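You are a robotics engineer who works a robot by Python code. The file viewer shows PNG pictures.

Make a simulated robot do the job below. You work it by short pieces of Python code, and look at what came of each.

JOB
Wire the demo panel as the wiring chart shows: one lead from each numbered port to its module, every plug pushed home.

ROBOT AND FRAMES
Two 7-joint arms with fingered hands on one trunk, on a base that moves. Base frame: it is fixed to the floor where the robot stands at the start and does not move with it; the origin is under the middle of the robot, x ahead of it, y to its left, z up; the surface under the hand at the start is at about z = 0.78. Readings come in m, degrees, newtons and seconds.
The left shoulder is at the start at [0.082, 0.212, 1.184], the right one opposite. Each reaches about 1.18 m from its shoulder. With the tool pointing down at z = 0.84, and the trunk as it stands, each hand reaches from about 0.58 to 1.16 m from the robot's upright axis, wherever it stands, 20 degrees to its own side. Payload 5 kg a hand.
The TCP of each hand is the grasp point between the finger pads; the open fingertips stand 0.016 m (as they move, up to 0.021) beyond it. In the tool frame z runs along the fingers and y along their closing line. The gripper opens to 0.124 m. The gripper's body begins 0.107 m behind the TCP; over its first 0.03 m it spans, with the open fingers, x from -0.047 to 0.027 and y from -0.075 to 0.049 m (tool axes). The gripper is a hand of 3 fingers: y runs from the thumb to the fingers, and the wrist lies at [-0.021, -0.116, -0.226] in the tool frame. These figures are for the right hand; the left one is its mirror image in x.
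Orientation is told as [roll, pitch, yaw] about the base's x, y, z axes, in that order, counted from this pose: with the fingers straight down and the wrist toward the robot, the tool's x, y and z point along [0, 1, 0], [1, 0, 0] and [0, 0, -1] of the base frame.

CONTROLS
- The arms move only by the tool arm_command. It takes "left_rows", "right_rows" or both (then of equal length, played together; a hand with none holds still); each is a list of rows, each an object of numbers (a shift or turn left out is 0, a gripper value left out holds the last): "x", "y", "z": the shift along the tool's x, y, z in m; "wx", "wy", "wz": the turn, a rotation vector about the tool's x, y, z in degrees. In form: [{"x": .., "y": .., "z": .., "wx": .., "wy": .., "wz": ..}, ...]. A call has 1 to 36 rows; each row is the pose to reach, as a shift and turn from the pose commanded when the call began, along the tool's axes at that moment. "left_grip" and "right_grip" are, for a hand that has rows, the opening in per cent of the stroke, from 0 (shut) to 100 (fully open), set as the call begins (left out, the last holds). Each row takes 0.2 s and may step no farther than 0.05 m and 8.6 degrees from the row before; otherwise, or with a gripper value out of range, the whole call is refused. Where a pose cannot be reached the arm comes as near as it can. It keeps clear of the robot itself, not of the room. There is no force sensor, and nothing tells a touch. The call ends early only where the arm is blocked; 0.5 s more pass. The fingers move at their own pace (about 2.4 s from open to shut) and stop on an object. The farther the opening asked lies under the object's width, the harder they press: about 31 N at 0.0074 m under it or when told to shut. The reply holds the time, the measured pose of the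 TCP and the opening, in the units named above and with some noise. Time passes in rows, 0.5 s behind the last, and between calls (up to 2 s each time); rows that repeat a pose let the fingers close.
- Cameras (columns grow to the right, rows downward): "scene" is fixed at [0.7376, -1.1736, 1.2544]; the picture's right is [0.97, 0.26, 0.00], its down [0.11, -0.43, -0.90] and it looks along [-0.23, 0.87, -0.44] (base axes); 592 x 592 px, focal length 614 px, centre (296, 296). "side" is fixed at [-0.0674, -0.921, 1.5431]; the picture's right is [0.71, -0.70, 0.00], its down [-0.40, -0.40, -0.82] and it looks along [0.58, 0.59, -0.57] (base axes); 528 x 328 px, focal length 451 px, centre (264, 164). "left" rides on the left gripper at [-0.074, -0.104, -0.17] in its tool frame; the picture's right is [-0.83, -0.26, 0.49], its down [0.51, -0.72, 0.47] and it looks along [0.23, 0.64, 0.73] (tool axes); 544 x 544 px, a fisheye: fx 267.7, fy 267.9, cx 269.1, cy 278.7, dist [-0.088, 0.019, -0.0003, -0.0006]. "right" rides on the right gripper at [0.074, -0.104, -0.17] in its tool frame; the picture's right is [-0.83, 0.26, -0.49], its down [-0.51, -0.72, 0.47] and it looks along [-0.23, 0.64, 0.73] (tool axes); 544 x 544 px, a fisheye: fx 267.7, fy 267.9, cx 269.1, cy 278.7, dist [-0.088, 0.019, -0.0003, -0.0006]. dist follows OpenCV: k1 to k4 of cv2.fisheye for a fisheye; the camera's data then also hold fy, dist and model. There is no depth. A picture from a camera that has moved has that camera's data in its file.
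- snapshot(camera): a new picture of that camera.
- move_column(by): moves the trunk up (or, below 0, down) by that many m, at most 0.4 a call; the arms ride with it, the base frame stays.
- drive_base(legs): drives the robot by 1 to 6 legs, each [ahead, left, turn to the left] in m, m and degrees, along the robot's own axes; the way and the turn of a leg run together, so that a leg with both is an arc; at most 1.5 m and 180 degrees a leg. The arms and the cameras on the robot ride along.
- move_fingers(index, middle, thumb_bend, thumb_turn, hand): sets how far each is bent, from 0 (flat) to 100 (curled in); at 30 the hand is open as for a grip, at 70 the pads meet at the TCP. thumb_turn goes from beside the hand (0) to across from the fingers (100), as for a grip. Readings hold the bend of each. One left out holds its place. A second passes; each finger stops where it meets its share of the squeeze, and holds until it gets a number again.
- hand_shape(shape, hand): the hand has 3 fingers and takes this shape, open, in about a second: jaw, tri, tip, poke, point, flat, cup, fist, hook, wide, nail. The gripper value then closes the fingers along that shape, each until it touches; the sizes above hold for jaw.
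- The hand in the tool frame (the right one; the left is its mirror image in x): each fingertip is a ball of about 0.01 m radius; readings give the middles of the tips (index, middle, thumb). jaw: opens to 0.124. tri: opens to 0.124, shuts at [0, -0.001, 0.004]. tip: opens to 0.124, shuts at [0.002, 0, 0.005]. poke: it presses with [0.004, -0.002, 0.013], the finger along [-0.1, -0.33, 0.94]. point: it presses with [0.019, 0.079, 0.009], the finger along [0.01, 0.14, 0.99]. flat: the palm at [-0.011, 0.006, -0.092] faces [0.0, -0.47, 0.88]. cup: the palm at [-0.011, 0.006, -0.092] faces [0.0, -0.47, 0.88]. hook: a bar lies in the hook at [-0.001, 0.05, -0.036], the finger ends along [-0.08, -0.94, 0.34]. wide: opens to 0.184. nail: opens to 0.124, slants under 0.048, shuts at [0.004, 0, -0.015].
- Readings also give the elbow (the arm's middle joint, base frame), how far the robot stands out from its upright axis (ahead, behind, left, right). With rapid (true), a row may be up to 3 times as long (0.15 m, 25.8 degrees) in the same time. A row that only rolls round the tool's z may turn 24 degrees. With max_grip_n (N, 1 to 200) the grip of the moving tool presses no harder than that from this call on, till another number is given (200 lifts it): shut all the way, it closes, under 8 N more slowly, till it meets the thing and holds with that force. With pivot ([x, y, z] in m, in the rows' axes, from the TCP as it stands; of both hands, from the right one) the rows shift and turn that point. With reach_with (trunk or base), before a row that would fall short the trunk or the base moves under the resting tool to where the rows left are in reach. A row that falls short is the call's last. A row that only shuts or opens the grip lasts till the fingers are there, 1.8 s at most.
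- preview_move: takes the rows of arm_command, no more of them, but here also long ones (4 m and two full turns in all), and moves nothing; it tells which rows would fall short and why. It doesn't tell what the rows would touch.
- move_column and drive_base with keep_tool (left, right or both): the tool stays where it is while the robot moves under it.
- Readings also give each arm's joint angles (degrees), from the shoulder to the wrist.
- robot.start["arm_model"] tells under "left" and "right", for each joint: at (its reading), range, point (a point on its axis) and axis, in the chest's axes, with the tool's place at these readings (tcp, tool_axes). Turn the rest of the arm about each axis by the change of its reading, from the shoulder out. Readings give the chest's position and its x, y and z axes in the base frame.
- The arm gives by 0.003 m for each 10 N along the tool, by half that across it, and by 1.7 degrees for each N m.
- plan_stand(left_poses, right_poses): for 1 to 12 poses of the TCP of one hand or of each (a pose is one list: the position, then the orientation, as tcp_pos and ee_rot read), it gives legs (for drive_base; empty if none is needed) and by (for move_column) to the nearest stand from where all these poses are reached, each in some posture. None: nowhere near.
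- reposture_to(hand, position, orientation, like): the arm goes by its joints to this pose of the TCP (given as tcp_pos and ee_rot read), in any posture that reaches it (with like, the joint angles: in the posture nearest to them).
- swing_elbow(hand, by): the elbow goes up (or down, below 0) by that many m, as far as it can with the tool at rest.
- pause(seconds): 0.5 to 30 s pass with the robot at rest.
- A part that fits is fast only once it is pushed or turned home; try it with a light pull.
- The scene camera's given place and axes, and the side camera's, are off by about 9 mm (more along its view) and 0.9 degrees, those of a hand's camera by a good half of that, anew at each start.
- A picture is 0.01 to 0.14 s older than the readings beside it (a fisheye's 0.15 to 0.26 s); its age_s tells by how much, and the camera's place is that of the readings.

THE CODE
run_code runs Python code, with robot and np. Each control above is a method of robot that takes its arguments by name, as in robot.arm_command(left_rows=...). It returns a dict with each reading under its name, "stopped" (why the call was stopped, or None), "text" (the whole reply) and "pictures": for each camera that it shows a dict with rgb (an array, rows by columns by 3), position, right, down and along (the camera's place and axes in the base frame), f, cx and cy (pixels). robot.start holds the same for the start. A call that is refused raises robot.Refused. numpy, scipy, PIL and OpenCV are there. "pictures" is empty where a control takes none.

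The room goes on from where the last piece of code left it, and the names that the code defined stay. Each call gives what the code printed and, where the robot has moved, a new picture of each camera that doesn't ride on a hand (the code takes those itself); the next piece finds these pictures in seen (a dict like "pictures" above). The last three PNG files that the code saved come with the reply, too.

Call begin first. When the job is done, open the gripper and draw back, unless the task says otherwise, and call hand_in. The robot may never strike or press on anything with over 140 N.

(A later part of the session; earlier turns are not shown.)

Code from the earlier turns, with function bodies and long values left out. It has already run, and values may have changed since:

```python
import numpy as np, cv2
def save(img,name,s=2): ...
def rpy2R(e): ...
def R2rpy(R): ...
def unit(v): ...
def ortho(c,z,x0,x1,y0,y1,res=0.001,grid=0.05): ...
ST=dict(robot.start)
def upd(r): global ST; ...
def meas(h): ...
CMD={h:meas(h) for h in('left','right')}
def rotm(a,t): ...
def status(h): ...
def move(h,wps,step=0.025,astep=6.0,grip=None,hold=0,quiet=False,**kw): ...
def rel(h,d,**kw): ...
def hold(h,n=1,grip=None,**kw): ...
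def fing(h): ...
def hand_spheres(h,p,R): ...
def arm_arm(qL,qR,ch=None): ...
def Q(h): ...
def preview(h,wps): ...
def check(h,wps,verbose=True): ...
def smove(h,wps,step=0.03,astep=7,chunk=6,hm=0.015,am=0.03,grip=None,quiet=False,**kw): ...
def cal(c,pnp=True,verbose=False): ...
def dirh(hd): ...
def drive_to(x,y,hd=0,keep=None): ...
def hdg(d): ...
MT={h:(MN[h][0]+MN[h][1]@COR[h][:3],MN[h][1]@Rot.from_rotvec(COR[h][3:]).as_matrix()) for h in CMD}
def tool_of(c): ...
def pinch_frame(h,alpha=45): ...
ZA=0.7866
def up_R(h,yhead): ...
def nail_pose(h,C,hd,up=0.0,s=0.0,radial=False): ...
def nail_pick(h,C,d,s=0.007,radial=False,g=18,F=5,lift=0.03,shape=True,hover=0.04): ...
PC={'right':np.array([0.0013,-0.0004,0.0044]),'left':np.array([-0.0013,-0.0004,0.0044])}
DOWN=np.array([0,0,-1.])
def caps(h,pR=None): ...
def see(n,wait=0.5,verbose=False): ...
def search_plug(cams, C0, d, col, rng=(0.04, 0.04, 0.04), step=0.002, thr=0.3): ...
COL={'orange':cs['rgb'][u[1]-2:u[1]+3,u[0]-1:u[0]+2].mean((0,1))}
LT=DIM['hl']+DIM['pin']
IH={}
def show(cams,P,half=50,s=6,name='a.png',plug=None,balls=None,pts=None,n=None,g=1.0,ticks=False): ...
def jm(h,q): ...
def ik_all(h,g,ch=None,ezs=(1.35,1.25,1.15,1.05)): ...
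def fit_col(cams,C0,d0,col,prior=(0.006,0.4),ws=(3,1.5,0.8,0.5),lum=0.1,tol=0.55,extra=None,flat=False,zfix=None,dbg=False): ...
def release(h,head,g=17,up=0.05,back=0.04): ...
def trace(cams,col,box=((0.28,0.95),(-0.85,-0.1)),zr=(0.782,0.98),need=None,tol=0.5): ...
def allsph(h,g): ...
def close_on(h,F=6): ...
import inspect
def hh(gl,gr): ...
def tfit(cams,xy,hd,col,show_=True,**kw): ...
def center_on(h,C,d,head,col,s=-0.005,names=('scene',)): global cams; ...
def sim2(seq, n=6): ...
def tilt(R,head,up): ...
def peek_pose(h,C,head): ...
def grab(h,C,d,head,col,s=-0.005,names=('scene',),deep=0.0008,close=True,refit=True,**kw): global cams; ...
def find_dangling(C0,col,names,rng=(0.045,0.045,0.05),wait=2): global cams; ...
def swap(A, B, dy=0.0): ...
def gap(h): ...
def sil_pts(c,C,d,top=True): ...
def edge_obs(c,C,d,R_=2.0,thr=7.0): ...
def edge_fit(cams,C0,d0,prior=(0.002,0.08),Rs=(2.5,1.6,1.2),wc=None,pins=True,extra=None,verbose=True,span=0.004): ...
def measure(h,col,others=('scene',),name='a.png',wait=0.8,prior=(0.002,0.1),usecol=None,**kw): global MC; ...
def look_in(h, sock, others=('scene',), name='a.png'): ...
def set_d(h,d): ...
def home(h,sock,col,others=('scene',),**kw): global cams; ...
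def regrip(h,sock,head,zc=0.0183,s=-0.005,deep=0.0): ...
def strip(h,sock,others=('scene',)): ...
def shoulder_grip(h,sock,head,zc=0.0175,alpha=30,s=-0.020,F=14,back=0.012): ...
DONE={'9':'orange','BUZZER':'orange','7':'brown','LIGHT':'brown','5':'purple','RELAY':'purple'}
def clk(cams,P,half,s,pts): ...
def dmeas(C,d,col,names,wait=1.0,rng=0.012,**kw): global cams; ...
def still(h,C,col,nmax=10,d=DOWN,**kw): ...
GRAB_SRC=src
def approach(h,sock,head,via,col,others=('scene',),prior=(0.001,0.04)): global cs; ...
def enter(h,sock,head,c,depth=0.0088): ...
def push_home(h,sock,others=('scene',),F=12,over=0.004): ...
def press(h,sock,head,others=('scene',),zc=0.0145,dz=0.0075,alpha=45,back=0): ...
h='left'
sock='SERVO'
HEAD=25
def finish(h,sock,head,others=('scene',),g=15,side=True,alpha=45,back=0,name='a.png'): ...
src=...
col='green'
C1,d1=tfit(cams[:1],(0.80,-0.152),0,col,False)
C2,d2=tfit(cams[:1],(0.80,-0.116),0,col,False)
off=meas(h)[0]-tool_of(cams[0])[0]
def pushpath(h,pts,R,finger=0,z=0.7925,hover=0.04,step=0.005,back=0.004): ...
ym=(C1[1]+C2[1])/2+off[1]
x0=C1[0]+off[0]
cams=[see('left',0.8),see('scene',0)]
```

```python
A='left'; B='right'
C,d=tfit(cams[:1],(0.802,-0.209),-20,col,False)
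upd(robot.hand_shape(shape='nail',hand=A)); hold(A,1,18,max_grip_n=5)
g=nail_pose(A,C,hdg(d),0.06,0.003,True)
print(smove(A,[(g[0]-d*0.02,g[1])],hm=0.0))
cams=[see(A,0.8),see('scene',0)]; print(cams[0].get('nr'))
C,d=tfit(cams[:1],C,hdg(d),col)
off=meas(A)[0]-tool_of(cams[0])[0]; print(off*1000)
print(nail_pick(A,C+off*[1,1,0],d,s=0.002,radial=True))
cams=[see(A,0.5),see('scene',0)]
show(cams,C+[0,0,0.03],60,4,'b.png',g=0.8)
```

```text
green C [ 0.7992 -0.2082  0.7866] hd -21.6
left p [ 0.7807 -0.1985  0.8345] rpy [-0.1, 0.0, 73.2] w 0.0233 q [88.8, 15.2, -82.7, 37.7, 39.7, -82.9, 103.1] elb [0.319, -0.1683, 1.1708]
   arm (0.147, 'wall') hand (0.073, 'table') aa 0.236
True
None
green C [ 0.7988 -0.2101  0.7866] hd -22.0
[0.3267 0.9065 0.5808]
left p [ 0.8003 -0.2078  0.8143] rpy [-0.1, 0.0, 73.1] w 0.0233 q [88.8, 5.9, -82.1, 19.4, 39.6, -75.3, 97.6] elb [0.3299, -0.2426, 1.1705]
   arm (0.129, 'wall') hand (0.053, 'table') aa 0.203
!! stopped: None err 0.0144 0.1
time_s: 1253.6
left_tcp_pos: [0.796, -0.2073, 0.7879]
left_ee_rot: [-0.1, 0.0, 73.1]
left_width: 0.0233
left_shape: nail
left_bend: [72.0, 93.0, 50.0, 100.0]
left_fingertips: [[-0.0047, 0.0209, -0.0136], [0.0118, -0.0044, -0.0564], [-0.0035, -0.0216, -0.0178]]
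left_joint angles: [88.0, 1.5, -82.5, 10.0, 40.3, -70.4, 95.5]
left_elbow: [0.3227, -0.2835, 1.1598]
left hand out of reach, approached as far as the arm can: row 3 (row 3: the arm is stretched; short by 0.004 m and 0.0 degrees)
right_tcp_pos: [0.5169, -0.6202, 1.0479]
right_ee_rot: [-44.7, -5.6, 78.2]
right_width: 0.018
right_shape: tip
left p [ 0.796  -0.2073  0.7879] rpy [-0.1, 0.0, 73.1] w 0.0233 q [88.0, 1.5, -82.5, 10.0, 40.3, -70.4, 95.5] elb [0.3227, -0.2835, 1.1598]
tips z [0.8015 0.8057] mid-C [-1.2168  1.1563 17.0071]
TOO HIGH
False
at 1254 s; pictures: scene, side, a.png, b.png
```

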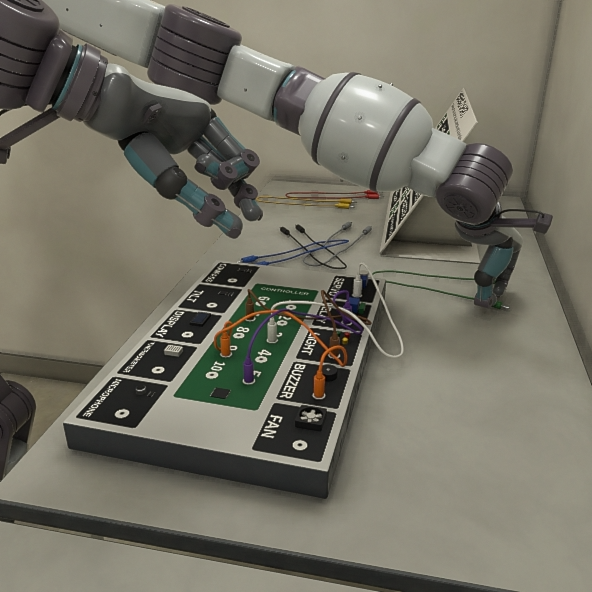

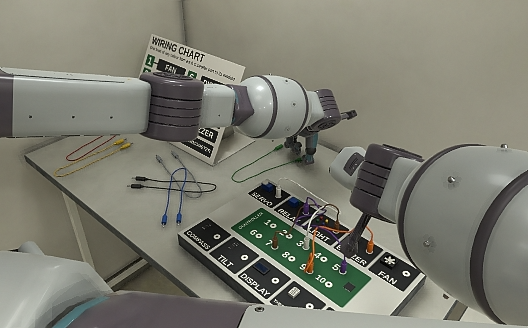

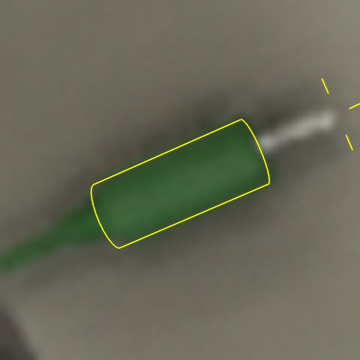

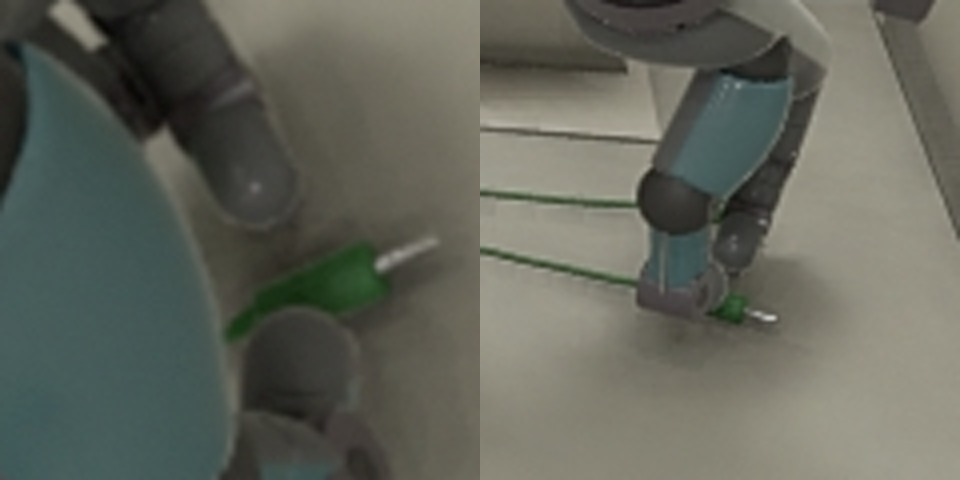

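```python
rel(A,[-0.015,0,0.05],quiet=True)
print(ST['robot x, y, heading'], {k:v for k,v in ST.items() if 'stands' in k or 'out' in k})
print(drive_to(-0.10,-0.47,0,keep='left')); status(A); status(B)
g=nail_pose(A,C,hdg(d),0.06,0.003,True)
print(smove(A,[(g[0]-d*0.02,g[1])],hm=0.0))
cams=[see(A,0.8),see('scene',0)]; print(cams[0].get('nr'))
tfit(cams[1:],C,hdg(d),col,False); C,d=tfit(cams[:1],C,hdg(d),col)
off=meas(A)[0]-tool_of(cams[0])[0]; print(off*1000)
print(nail_pick(A,C+off*[1,1,0],d,s=0.002,radial=True))
cams=[see(A,0.5),see('scene',0)]
show(cams,C+[0,0,0.03],60,4,'b.png',g=0.8)
```

```text
[-0.1722, -0.4698, -0.1] {'stands out': [1.003, 0.26, 0.381, 0.695], "left joints allow a turn about the tool's z of": [130.0, -10.0], "right joints allow a turn about the tool's z of": [210.0, -20.0], 'right hand out of reach, approached as far as the arm can': 'row 9 (row 9: joint 6 at its end (1 is at the shoulder); short by 0.014 m and 5.0 degrees)', 'left hand out of reach, approached as far as the arm can': 'row 3 (row 3: the arm is stretched; short by 0.004 m and 0.0 degrees)'}
base [-0.0976, -0.4647, -0.1] None
True
left p [ 0.7798 -0.2058  0.8378] rpy [-0.1, 0.0, 73.1] w 0.0233 q [87.4, 26.3, -85.3, 62.6, 41.0, -91.7, 113.8] elb [0.3638, -0.0795, 1.1653]
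right p [ 0.5891 -0.6181  1.0487] rpy [-44.7, -5.6, 78.3] w 0.018 q [123.7, 58.6, -124.0, 124.7, 20.8, -25.8, 21.7] elb [0.2146, -1.0751, 1.3788]
left p [ 0.7793 -0.2017  0.8336] rpy [-0.1, 0.0, 73.1] w 0.0233 q [87.2, 26.7, -85.2, 62.7, 40.9, -91.4, 113.7] elb [0.3619, -0.0737, 1.1654]
   arm (0.122, 'chart') hand (0.073, 'table') aa 0.225
True
None
green C [ 0.7991 -0.2068  0.7866] hd -21.4
green C [ 0.8005 -0.2097  0.7866] hd -21.6
[-1.6456  0.2494  0.3227]
left p [ 0.7961 -0.208   0.8132] rpy [0.0, 0.0, 73.2] w 0.0233 q [86.5, 23.1, -85.1, 55.8, 40.2, -88.5, 112.0] elb [0.3722, -0.1038, 1.1608]
   arm (0.118, 'chart') hand (0.052, 'table') aa 0.231
tips z [0.7884 0.7916] mid-C [-0.2143  0.5269  3.4068]
nail 0.0066 [75.0, 99.0, 50.0, 100.0] [[-0.0067, 0.0113, -0.0153], [0.0118, -0.0052, -0.0667], [-0.0026, -0.0166, -0.0167]]
nail 0.0057 [74.0, 99.0, 50.0, 100.0] [[-0.0057, 0.0104, -0.0136], [0.0125, -0.0038, -0.0679], [-0.0026, -0.0166, -0.0167]]
True
at 1268 s; pictures: scene, side, a.png, b.png
```

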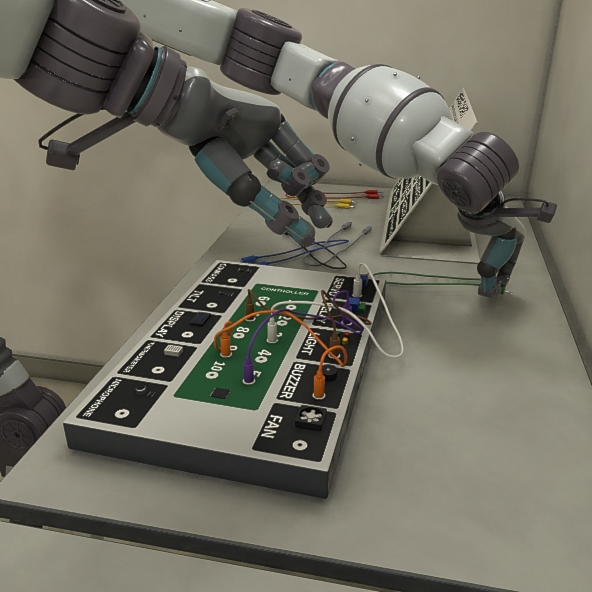

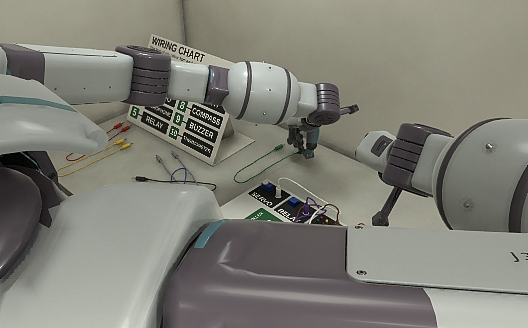

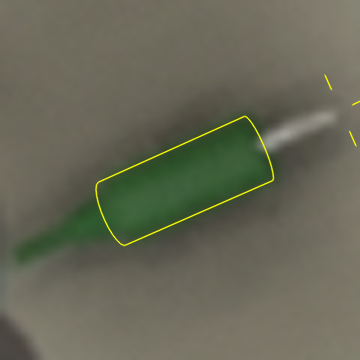

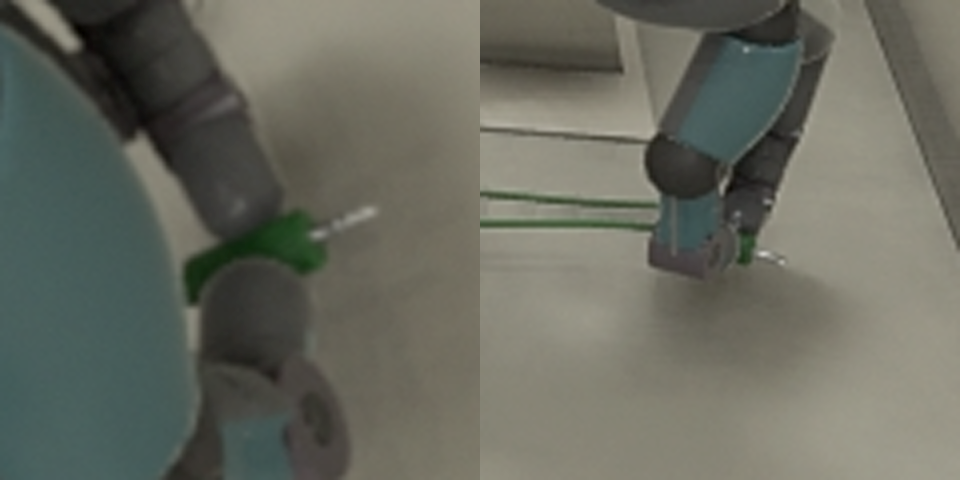

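```python
W=[(np.array([0.78,-0.21,0.92]),rpy2R([0,0,65])),(np.array([0.76,-0.21,1.04]),rpy2R([0,-10,40])),(np.array([0.77,-0.20,1.18]),rpy2R([0,-22,20])),(np.array([0.77,-0.21,1.30]),rpy2R([0,-30,10])),(np.array([0.77,-0.25,1.42]),rpy2R([0,-40,0])),(np.array([0.76,-0.46,1.43]),rpy2R([0,-40,0]))]
ok=smove(A,W,step=0.015,astep=4); print(ok); fing(A)
if ok:
    print(drive_to(-0.172,-0.47,0)); status(A)
    print(smove(A,[(np.array([0.68,-0.47,1.42]),rpy2R([0,-40,0]))],step=0.01,quiet=True))
    C,sc=find_dangling([0.667,-0.45,0.99],col,('scene','right','left'))
    show(cams,C,50,5,'a.png',plug=(C,DOWN),g=0.8,ticks=True)
```

```text
left p [ 0.7579 -0.461   1.4299] rpy [0.2, -39.8, -0.1] w 0.0054 q [119.8, 31.1, -80.2, 101.0, 30.5, -76.8, 72.5] elb [0.3651, -0.0401, 1.421]
   arm (0.353, 'wall') hand (0.14, 'wall') aa 0.286
True
nail 0.0054 [75.0, 100.0, 50.0, 100.0] [[-0.0057, 0.0105, -0.0151], [0.0116, -0.0029, -0.069], [-0.0028, -0.0165, -0.016]]
base [-0.1719, -0.4736, -0.3] None
True
left p [ 0.6835 -0.4661  1.4306] rpy [0.2, -40.0, -0.1] w 0.0054 q [119.7, 31.1, -80.2, 101.1, 30.4, -76.7, 72.5] elb [0.2918, -0.0492, 1.4177]
True
found [ 0.694 -0.417  1.006] 0.66
at 1289 s; pictures: scene, side, a.png
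```

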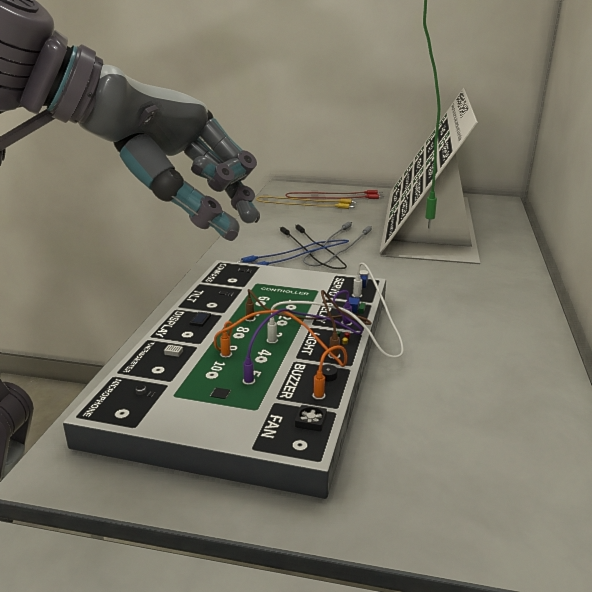

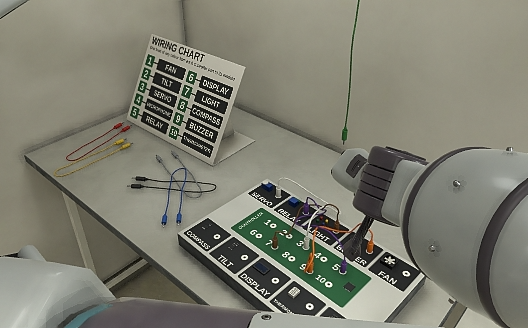

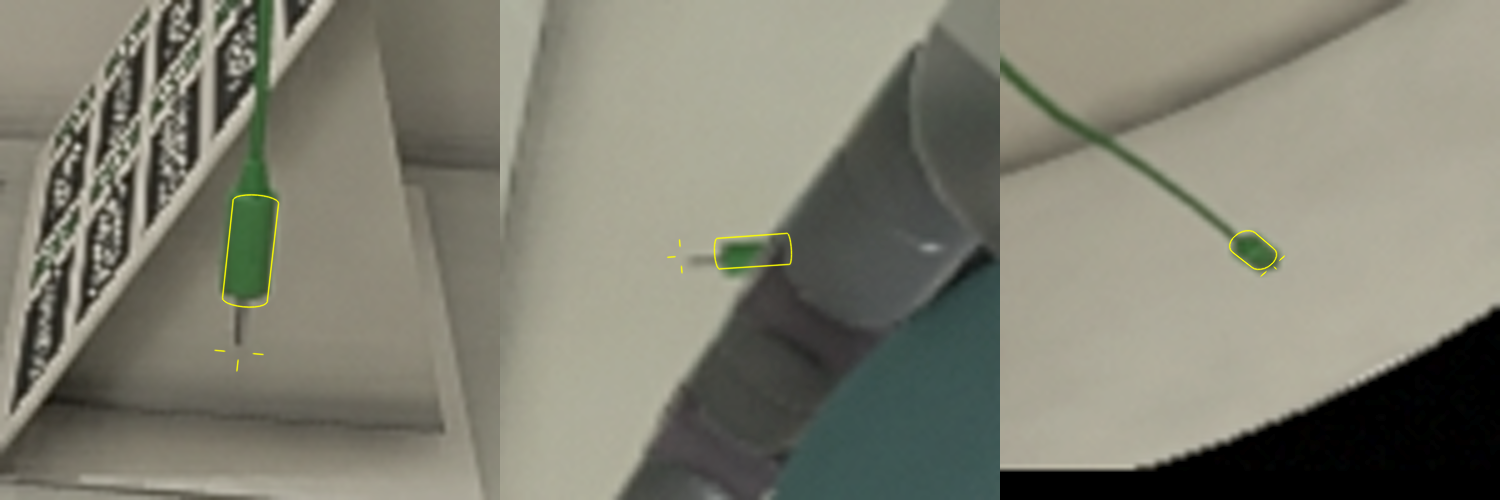

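```python
rel(A,[-0.025,-0.05,-0.01],step=0.006,quiet=True); C=C+[-0.025,-0.05,-0.008]
g=peek_pose(B,C,-10); print(smove(B,[(g[0]+[0,0,0.008],g[1])],quiet=True))
C,d,ok=still(B,C,col); print(ok)
if ok:
    show(cams,C,30,7,'c.png',plug=(C,d),g=1.0,ticks=True)
    ok=grab(B,C,d,-10,col); print(ok); IH0=IH[B]; print(IH0)
    measure(B,col,('scene',),prior=(0.0015,0.04))
```

```text
True
C [ 0.6624 -0.4624  0.9997] d [ 0.03  0.02 -1.  ] nr [2, None]
C [ 0.662  -0.4631  0.9995] d [ 0.01  0.01 -1.  ] nr [2, None]
C [ 0.662  -0.4632  0.9994] d [ 0.01  0.02 -1.  ] nr [2, None]
True
plug moved [-0.1  0.4  0. ] err [-0.9 -1.3  1.1] nr None
plug moved [ 0.5 -0.8  0.5] err [ 0.8  0.7 -0.7] nr None
tip 0.0074 [66.0, 100.0, 69.0, 100.0] [[0.0034, 0.0148, 0.0047], [-0.0138, -0.0034, -0.0705], [0.0, -0.0126, 0.0049]]
True
(array([ 0.0054, -0.0009,  0.0083]), array([ 0.7039, -0.0924,  0.7043]))
edges [('ri', 10, 4), ('sc', 7, 5)] pins [('ri', np.float64(0.1)), ('ri', np.float64(0.0)), ('ri', np.float64(-0.1)), ('sc', np.float64(-0.2)), ('sc', np.float64(0.0)), ('sc', np.float64(0.1))] moved [ 0.4  0.6 -0.6] tip [ 1.2  1.  -0.6]
IH (array([0.0053, 0.0012, 0.0075]), array([ 0.6562, -0.1488,  0.7398])) tip change mm [-1.4  0.6  0.1] nr [None, None] d [ 0.055 -0.056 -0.997] gap 0.0274
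at 1306 s; pictures: scene, side, c.png, b.png, a.png
```

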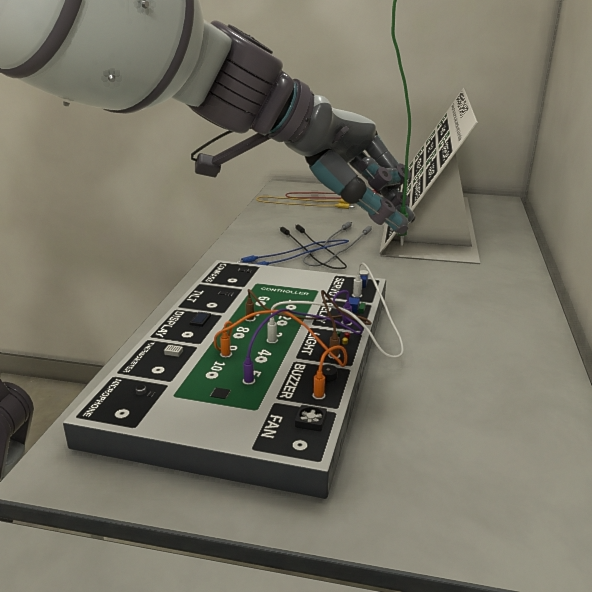

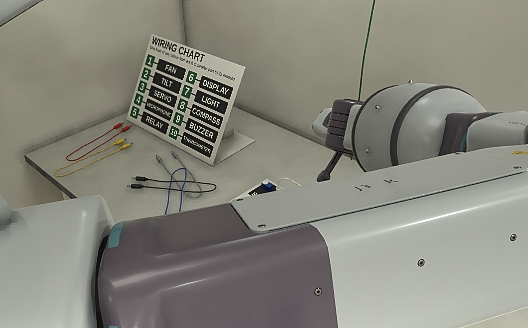

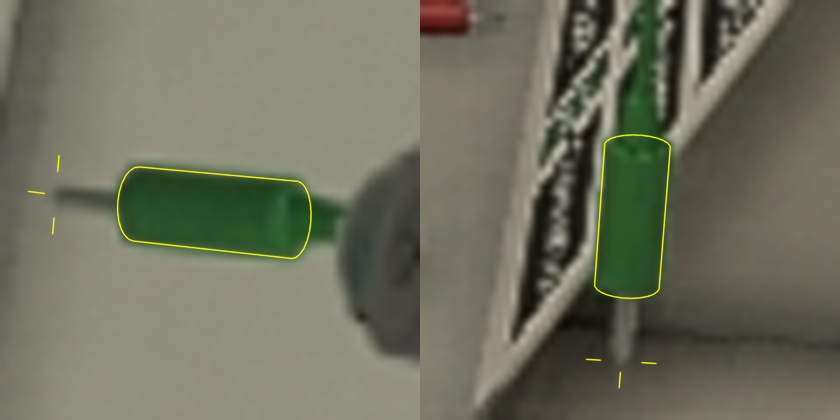

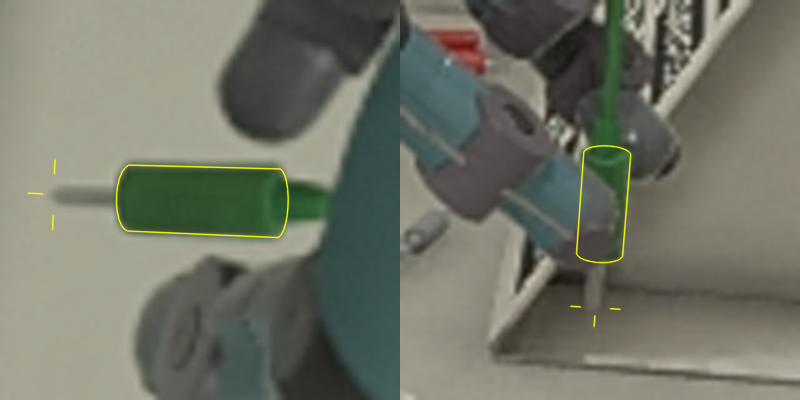

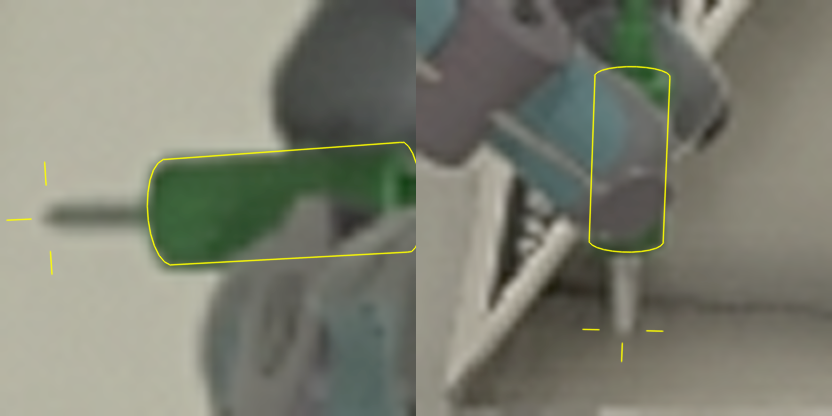

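```python
set_d(B,[0.68,-0.14,0.72])
exec(inspect.getsource(cal).replace("len(o)>=2","len(o)>=1"))
ok=swap(A,B); print(ok)
if ok:
    C,sc=find_dangling([0.66,-0.41,1.0],col,('scene','left'),wait=1)
    show(cams+[see('right',0)],C,70,4,'a.png',plug=(C,DOWN),g=0.8,ticks=True)
```

```text
nail 0.0057 [75.0, 100.0, 50.0, 100.0] [[-0.0057, 0.0105, -0.0151], [0.0116, -0.0029, -0.069], [-0.0028, -0.0165, -0.016]]
tip 0.0089 [66.0, 100.0, 68.0, 100.0] [[0.0034, 0.0148, 0.0047], [-0.0136, -0.0026, -0.0715], [-0.0007, -0.013, 0.0042]]
True
found [ 0.672 -0.401  0.998] 0.71
at 1325 s; pictures: scene, side, a.png
```

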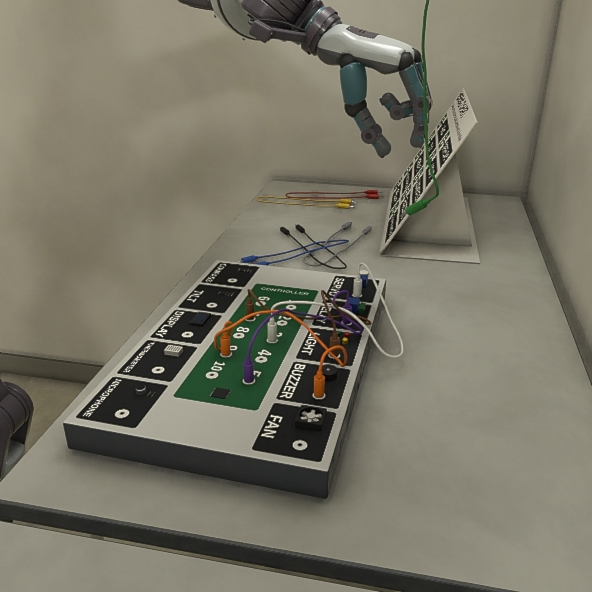

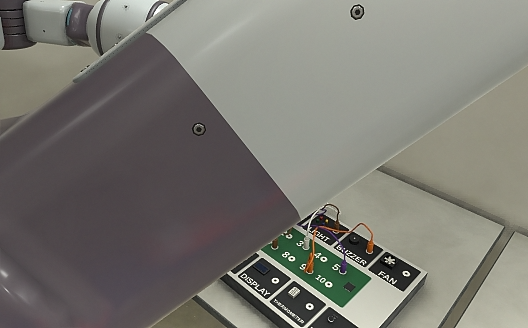

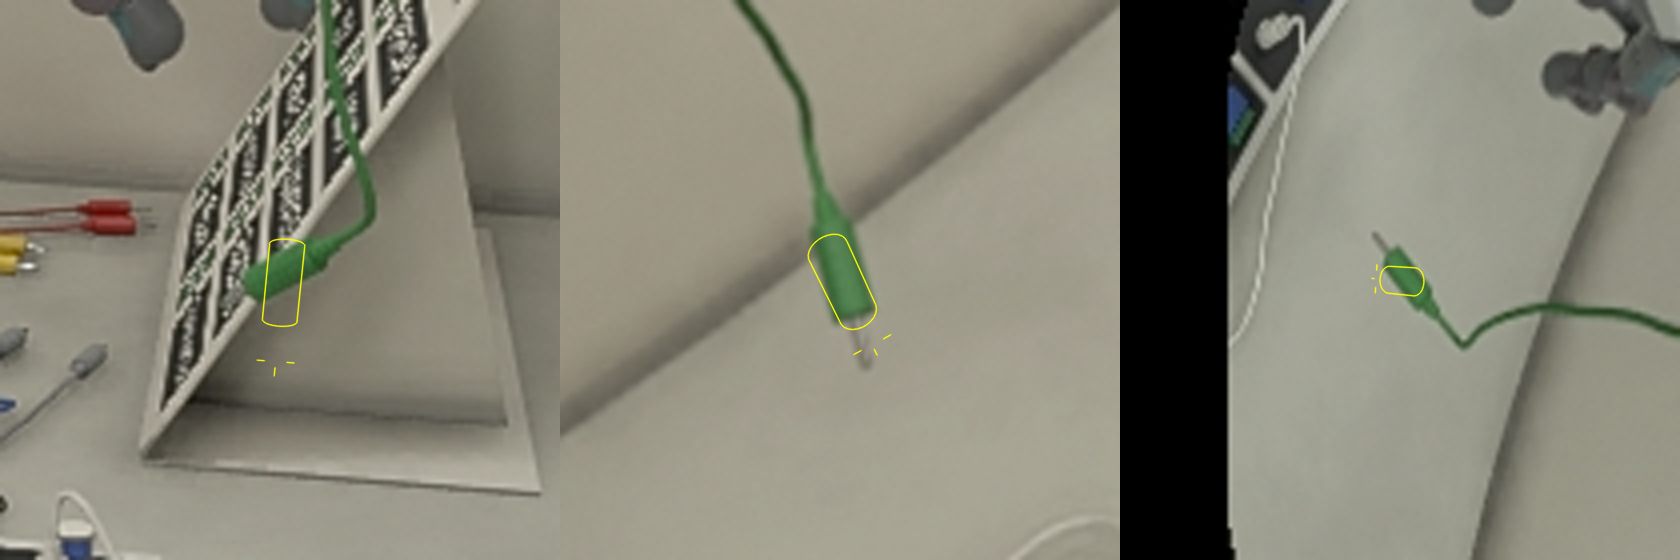

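```python
cams=[see('scene',0.5),see('left',0),see('right',0)]
T=clk(cams,C,70,4,[(1,306,368),(2,254,234)]); U=clk(cams,C,70,4,[(0,318,258),(1,273,228),(2,304,298)])
d=unit(T-U); C=T-d*LT; print(np.linalg.norm(T-U),d)
C,d=fit_col(cams,C,d,col,prior=(0.004,0.15),ws=(1.2,0.5)); C,d=edge_fit(cams,C,d); print(C,d)
show(cams,C,40,6,'a.png',plug=(C,d),g=0.8,ticks=True)
Pc=trace(cams,col,box=((0.6,0.8),(-0.5,-0.3)),zr=(0.99,1.24),need=2,tol=0.4); Pc=Pc[np.linalg.norm(Pc-C,axis=1)>0.024]
print([Pc[np.abs(Pc[:,2]-z)<0.004].mean(0).round(3).tolist() for z in (1.015,1.03,1.05,1.08,1.12,1.16) if (np.abs(Pc[:,2]-z)<0.004).any()])
def grasp_about(h,C,d,n,s=-0.005,back=0.0):
    dd,y,dn=pinch_frame(h,45); n=unit(n-d*(n@d)); R=np.array([d,n,np.cross(d,n)]).T@np.array([dd,dn,np.cross(dd,dn)])
    return np.array(C)+d*s-n*back-R@PC[h],R
n0=unit(dirh(10)-d*(dirh(10)@d))
for ph in range(-80,81,20):
    n=rotm(d,np.radians(ph))@n0; g=grasp_about(A,C,d,n); S=np.vstack([caps(A,g),hand_spheres(A,*g)[:5]])
    cl_=(np.linalg.norm(S[:,None,:3]-Pc[None],axis=2)-S[:,3:4]).min(); sol=ik_all(A,g,None,(1.35,1.25))
    print(ph,n.round(2),R2rpy(g[1]).round(0),'cord',round(cl_,3),'cam',(g[0]+g[1]@MT[A][0]).round(2),[(q.round(0).tolist(),round(jm(A,q))) for e,q in sol][:1])
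```

```text
tri [ 0.6514 -0.3928  0.989 ] miss mm [1.0, 1.0]
tri [ 0.6816 -0.4047  1.0083] miss mm [0.8, 2.0, 1.9]
0.037768074401039485 [-0.7997  0.3149 -0.5112]
edges [('sc', 24, 6), ('le', 24, 6), ('ri', 15, 6)] pins [('sc', np.float64(1.2)), ('le', np.float64(-0.5)), ('le', np.float64(0.1)), ('le', np.float64(-0.0))] moved [-0.4  0.2 -0.8] tip [-0.5  0.5 -0.5]
[ 0.6717 -0.4015  1.0024] [-0.7421  0.3253 -0.586 ]
[[0.69, -0.409, 1.018], [0.697, -0.413, 1.03], [0.688, -0.415, 1.051], [0.679, -0.41, 1.08], [0.671, -0.408, 1.12], [0.667, -0.41, 1.162]]
-80 [-0.02  0.86  0.51] [84. 34. 28.] cord 0.008 cam [ 0.66 -0.62  1.02] []
-60 [0.21 0.94 0.26] [68. 45.  6.] cord 0.002 cam [ 0.62 -0.6   1.08] [([100.0, -6.0, -99.0, 34.0, 49.0, -104.0, -3.0], 11)]
-40 [ 0.41  0.91 -0.02] [ 45.  49. -23.] cord -0.005 cam [ 0.6  -0.56  1.14] [([113.0, 0.0, -122.0, 51.0, 84.0, -86.0, -3.0], 23)]
-20 [ 0.57  0.77 -0.29] [ 22.  45. -52.] cord -0.004 cam [ 0.59 -0.5   1.18] [([113.0, 10.0, -112.0, 59.0, 87.0, -79.0, -16.0], 33)]
0 [ 0.66  0.53 -0.54] [  6.  35. -74.] cord -0.018 cam [ 0.6  -0.44  1.21] [([113.0, 15.0, -109.0, 60.0, 100.0, -73.0, -34.0], 38)]
20 [ 0.66  0.23 -0.71] [ -4.  21. -90.] cord -0.015 cam [ 0.62 -0.37  1.21] [([113.0, 17.0, -111.0, 55.0, 121.0, -71.0, -58.0], 36)]
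40 [ 0.59 -0.09 -0.8 ] [  -8.    5. -103.] cord -0.01 cam [ 0.66 -0.31  1.2 ] [([114.0, 13.0, -124.0, 42.0, 153.0, -77.0, -86.0], 11)]
60 [ 0.45 -0.41 -0.79] [ -10.  -11. -115.] cord -0.009 cam [ 0.7  -0.26  1.17] []
80 [ 0.25 -0.68 -0.69] [  -7.  -27. -127.] cord -0.011 cam [ 0.75 -0.24  1.12] []
at 1327 s; pictures: scene, side, a.png
```

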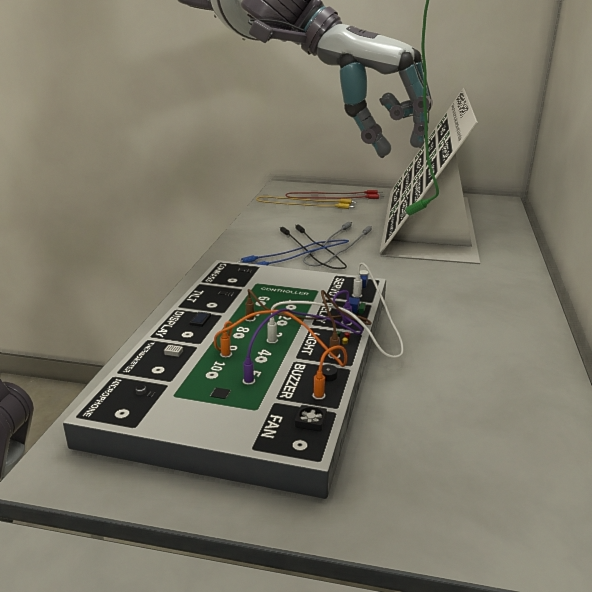

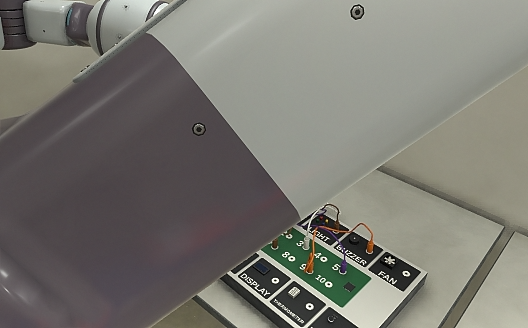

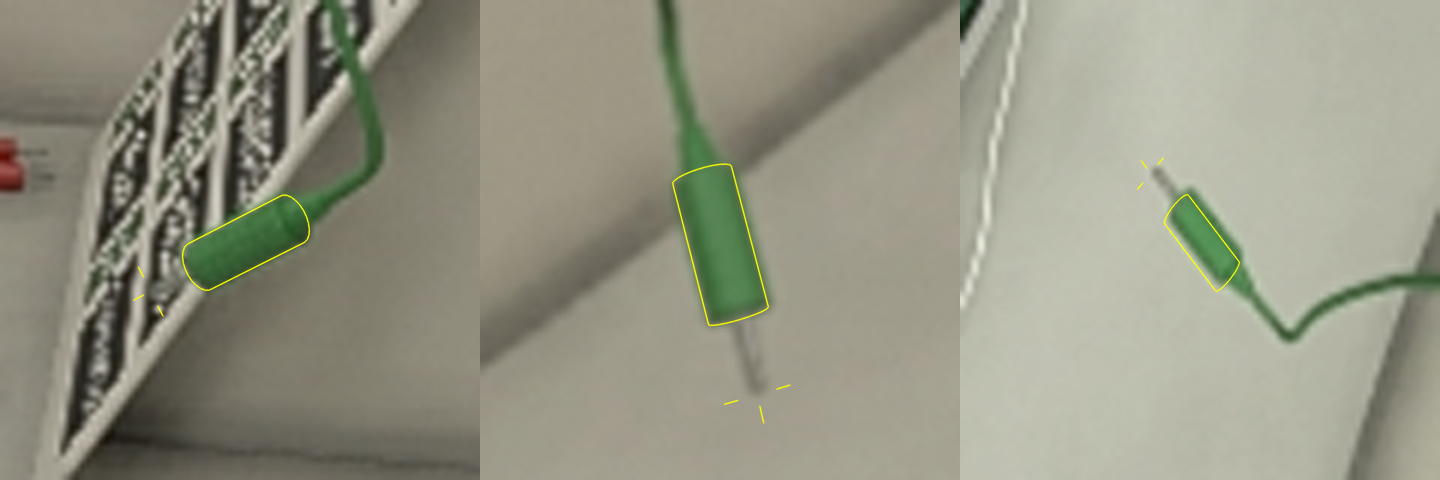

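```python
p,R=CMD[B]; status(B)
for a in (-30,-45,-60):
  for up in (0,15):
    Rz=rotm([0,0,1],np.radians(a)); g=(p+[-0.0,0,0],tilt(Rz@R,-10+a,up)); print(a,up,check(B,[g],False),preview(B,[g]) if not preview(B,[g])[0] else True)
for a in (-30,-45,-60):
    Rz=rotm([0,0,1],np.radians(a)); d_=Rz@d; P_=(Pc-C)@Rz.T+C; n0=unit(np.cross(d_,[0,0,1.])); n0*=np.sign(n0[0])
    for ph in (-15,0,15):
        n=rotm(d_,np.radians(ph))@n0; g=grasp_about(A,C,d_,n); S=np.vstack([caps(A,g),hand_spheres(A,*g)[:5]])
        cl_=(np.linalg.norm(S[:,None,:3]-P_[None],axis=2)-S[:,3:4]).min(); sol=ik_all(A,g,None,(1.35,1.25))
        print(a,ph,n.round(2),R2rpy(g[1]).round(0),'cord',round(cl_,3),'cam',(g[0]+g[1]@MT[A][0]).round(2),[(q.round(0).tolist(),round(jm(A,q))) for e,q in sol][:1])
```

```text
right p [ 0.6626 -0.4451  1.3681] rpy [-55.6, -8.3, 79.6] w 0.0089 q [149.0, 29.3, -123.4, 101.9, 52.0, -22.1, 17.4] elb [0.2079, -0.8959, 1.5924]
-30 0 {'hand': (0.243, 'wall'), 'arm': (0.428, 'wall'), 'aa': 0.122, 'ok': True, 'q': array([ 148.,   19., -119.,  100.,   51.,  -57.,   36.])} True
-30 15 {'hand': (0.248, 'wall'), 'arm': (0.432, 'wall'), 'aa': 0.089, 'ok': True, 'q': array([ 145.,   18., -119.,  104.,   35.,  -67.,   37.])} True
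-45 0 {'hand': (0.228, 'wall'), 'arm': (0.426, 'wall'), 'aa': 0.092, 'ok': True, 'q': array([ 148.,   12., -120.,   94.,   56.,  -70.,   42.])} True
-45 15 {'hand': (0.231, 'wall'), 'arm': (0.433, 'wall'), 'aa': 0.052, 'ok': True, 'q': array([ 146.,    9., -121.,   97.,   44.,  -79.,   40.])} True
-60 0 {'hand': (0.214, 'wall'), 'arm': (0.4, 'wall'), 'aa': 0.081, 'ok': True, 'q': array([ 147.,    5., -121.,   86.,   63.,  -82.,   45.])} True
-60 15 {'hand': (0.216, 'wall'), 'arm': (0.408, 'wall'), 'aa': 0.038, 'ok': True, 'q': array([ 145.,    1., -123.,   87.,   54.,  -88.,   42.])} True
-30 -15 [0.69 0.69 0.21] [ 64.  46. -29.] cord 0.0 cam [ 0.53 -0.54  1.09] [([113.0, 6.0, -119.0, 70.0, 61.0, -85.0, -2.0], 28)]
-30 0 [0.81 0.59 0.  ] [ 47.  49. -51.] cord -0.005 cam [ 0.53 -0.51  1.13] [([113.0, 11.0, -113.0, 74.0, 65.0, -80.0, -15.0], 34)]
-30 15 [ 0.87  0.45 -0.21] [ 29.  47. -73.] cord -0.006 cam [ 0.54 -0.47  1.17] [([113.0, 15.0, -109.0, 73.0, 75.0, -74.0, -30.0], 38)]
-45 -15 [0.84 0.49 0.21] [ 64.  46. -44.] cord 0.0 cam [ 0.5  -0.5   1.09] [([113.0, 12.0, -117.0, 82.0, 51.0, -80.0, -8.0], 30)]
-45 0 [0.93 0.36 0.  ] [ 47.  49. -66.] cord -0.005 cam [ 0.51 -0.46  1.13] [([113.0, 17.0, -112.0, 82.0, 60.0, -74.0, -23.0], 35)]
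-45 15 [ 0.95  0.21 -0.21] [ 29.  47. -88.] cord -0.006 cam [ 0.53 -0.43  1.17] [([113.0, 19.0, -108.0, 80.0, 73.0, -70.0, -41.0], 39)]
-60 -15 [0.94 0.26 0.21] [ 64.  46. -59.] cord 0.0 cam [ 0.48 -0.45  1.09] [([113.0, 18.0, -116.0, 91.0, 44.0, -72.0, -15.0], 31)]
-60 0 [0.99 0.11 0.  ] [ 47.  49. -81.] cord -0.005 cam [ 0.49 -0.42  1.13] [([113.0, 22.0, -111.0, 90.0, 57.0, -66.0, -34.0], 36)]
-60 15 [ 0.98 -0.04 -0.21] [  29.   47. -103.] cord -0.006 cam [ 0.53 -0.39  1.17] [([113.0, 23.0, -108.0, 85.0, 73.0, -65.0, -54.0], 39)]
at 1327 s; pictures: scene, side
```

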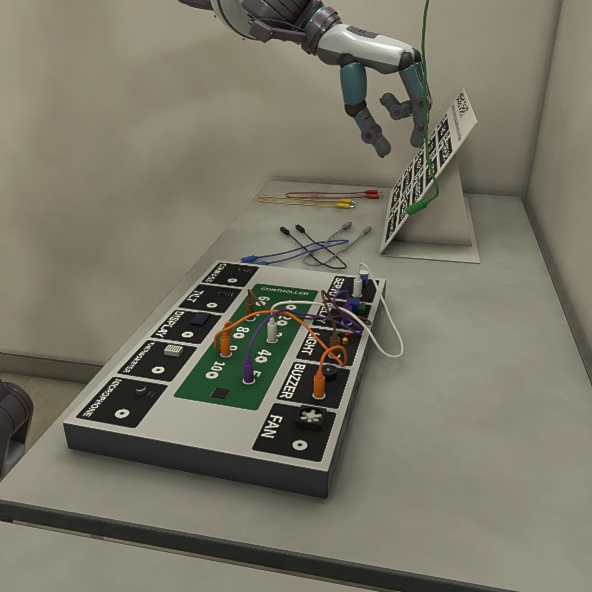

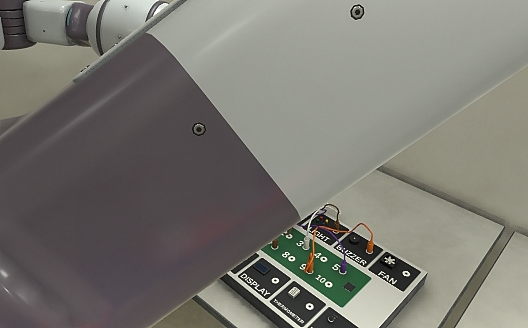

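```python
a=-40; Rz=rotm([0,0,1],np.radians(a)); d_=Rz@d
def side_n(d,ph=-25):
    n0=unit(np.cross(d,[0,0,1.])); n0*=np.sign(n0[0]); n=rotm(d,np.radians(ph))@n0
    return n if n[2]>0 else rotm(d,np.radians(-ph))@n0
Cg=np.array([0.68,-0.42,1.002]); g=grasp_about(A,Cg,d_,side_n(d_),back=0.08); g=(g[0]+[0,0,0.04],g[1])
print(smove(A,[(CMD[A][0]+[-0.05,0,0],CMD[A][1]),g]))
p,R=CMD[B]; print(smove(B,[(p,Rz@R)],step=0.01,astep=2))
cams=[see('scene',3),see('left',0),see('right',0)]
C,sc=search_plug(cams[:2],Cg,d_,COL[col],rng=(0.04,0.04,0.02),step=0.002); C,d=fit_col(cams[:2],C,d_,col,prior=(0.004,0.3),ws=(2,1.2,0.5)); C,d=edge_fit(cams[:2],C,d); print(C,d,sc)
show(cams,C,50,5,'a.png',plug=(C,d),g=0.8,ticks=True)
```

```text
left p [ 0.6256 -0.477   1.0181] rpy [73.9, 41.6, -26.8] w 0.0297 q [110.7, 2.8, -115.1, 78.0, 49.7, -95.1, 4.1] elb [0.3487, -0.2742, 1.3326]
   arm (0.257, 'panel') hand (0.125, 'panel') aa 0.053
True
right p [ 0.6621 -0.4438  1.3681] rpy [-55.8, -8.1, 39.6] w 0.0089 q [148.5, 13.6, -120.4, 96.3, 54.6, -65.7, 40.4] elb [0.2442, -0.7709, 1.6168]
   arm (0.43, 'wall') hand (0.231, 'wall') aa 0.025
True
edges [('sc', 24, 6), ('le', 14, 5)] pins [('le', np.float64(0.0)), ('le', np.float64(0.0)), ('le', np.float64(0.0))] moved [-0.2 -0.2 -0.8] tip [ 0.1  0.  -0.6]
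[ 0.6967 -0.4174  1.0016] [-0.3473  0.7247 -0.5952] 0.8900366986868065
at 1340 s; pictures: scene, side, a.png
```

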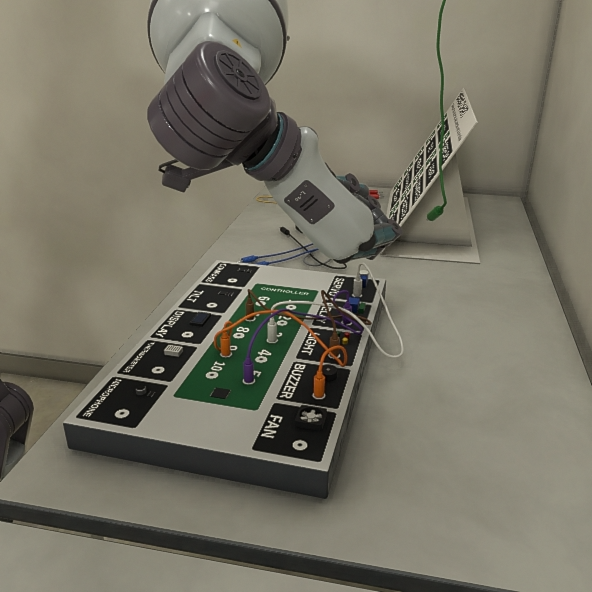

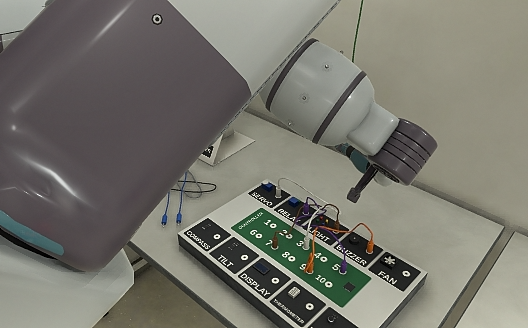

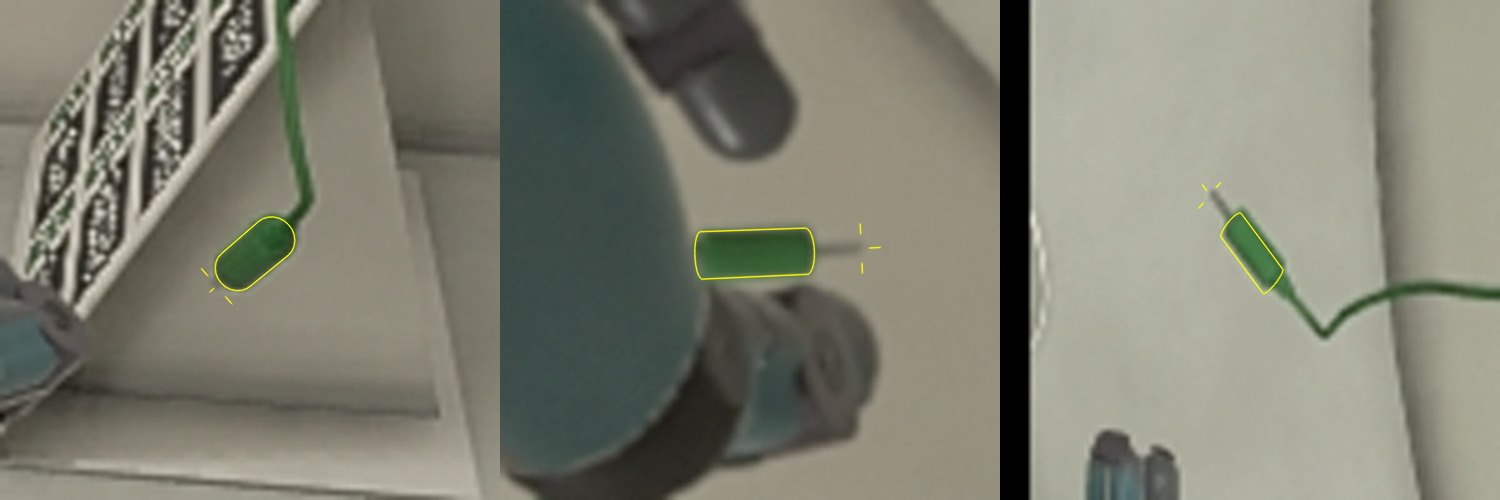

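```python
src=GRAB_SRC.replace("def grab(h,C,d,head,col,","def grab2(h,C,d,n,col,").replace("dg=unit(d+DOWN*0.3)","dg=d").replace("grasp_pose(h,C_+d*s-dg*s,dg,head,s=s,back=back-deep)","grasp_about(h,C_,d,n,s=s,back=back-deep)").replace("er@dirh(head)","er@n").replace("cams+=[see(n,0) for n in names]","cams+=[see(n_,0) for n_ in names]"); exec(src)
C,d,ok=still(A,C,col,d=d); n=side_n(d); print(ok,check(A,[grasp_about(A,C,d,n,back=0.04),grasp_about(A,C,d,n)],False))
if ok:
    ok=grab2(A,C,d,n,col); print(ok,IH[A],arm_arm(Q('left'),Q('right')))
    measure(A,col,('scene','right'),prior=(0.0015,0.04))
```

```text
C [ 0.697  -0.4175  1.0016] d [-0.36  0.71 -0.61] nr [5, None]
C [ 0.6973 -0.4178  1.0017] d [-0.36  0.71 -0.61] nr [5, None]
C [ 0.6975 -0.418   1.0018] d [-0.36  0.71 -0.6 ] nr [5, None]
True {'hand': (0.106, 'panel'), 'arm': (0.233, 'panel'), 'aa': 0.032, 'ok': True, 'q': array([ 109.,    5., -116.,   69.,   48.,  -87.,   -2.])}
plug moved [-0.   0.1  0.1] err [ 0.7  0.  -0.4] nr 1
tip 0.0072 [66.0, 100.0, 67.0, 100.0] [[-0.003, 0.0135, 0.0048], [0.0126, -0.0035, -0.0691], [-0.0002, -0.0149, 0.0025]]
True (array([-0.0051, -0.0009,  0.0077]), array([-0.7028, -0.0924,  0.7054])) 0.031996258417199996
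edges [('le', 11, 4), ('sc', 0, 0), ('ri', 7, 4)] pins [('le', np.float64(0.1)), ('le', np.float64(0.0)), ('le', np.float64(-0.0)), ('ri', np.float64(-0.1)), ('ri', np.float64(0.0)), ('ri', np.float64(-0.0))] moved [ 0.2  0.6 -0.7] tip [ 0.5  0.8 -0.6]
IH (array([-0.0052, -0.001 ,  0.0088]), array([-0.6723, -0.1377,  0.7273])) tip change mm [ 0.7 -1.3  1.8] nr [1, None, None] d [-0.359  0.749 -0.557] gap 0.0284
at 1350 s; pictures: scene, side, b.png, a.png
```

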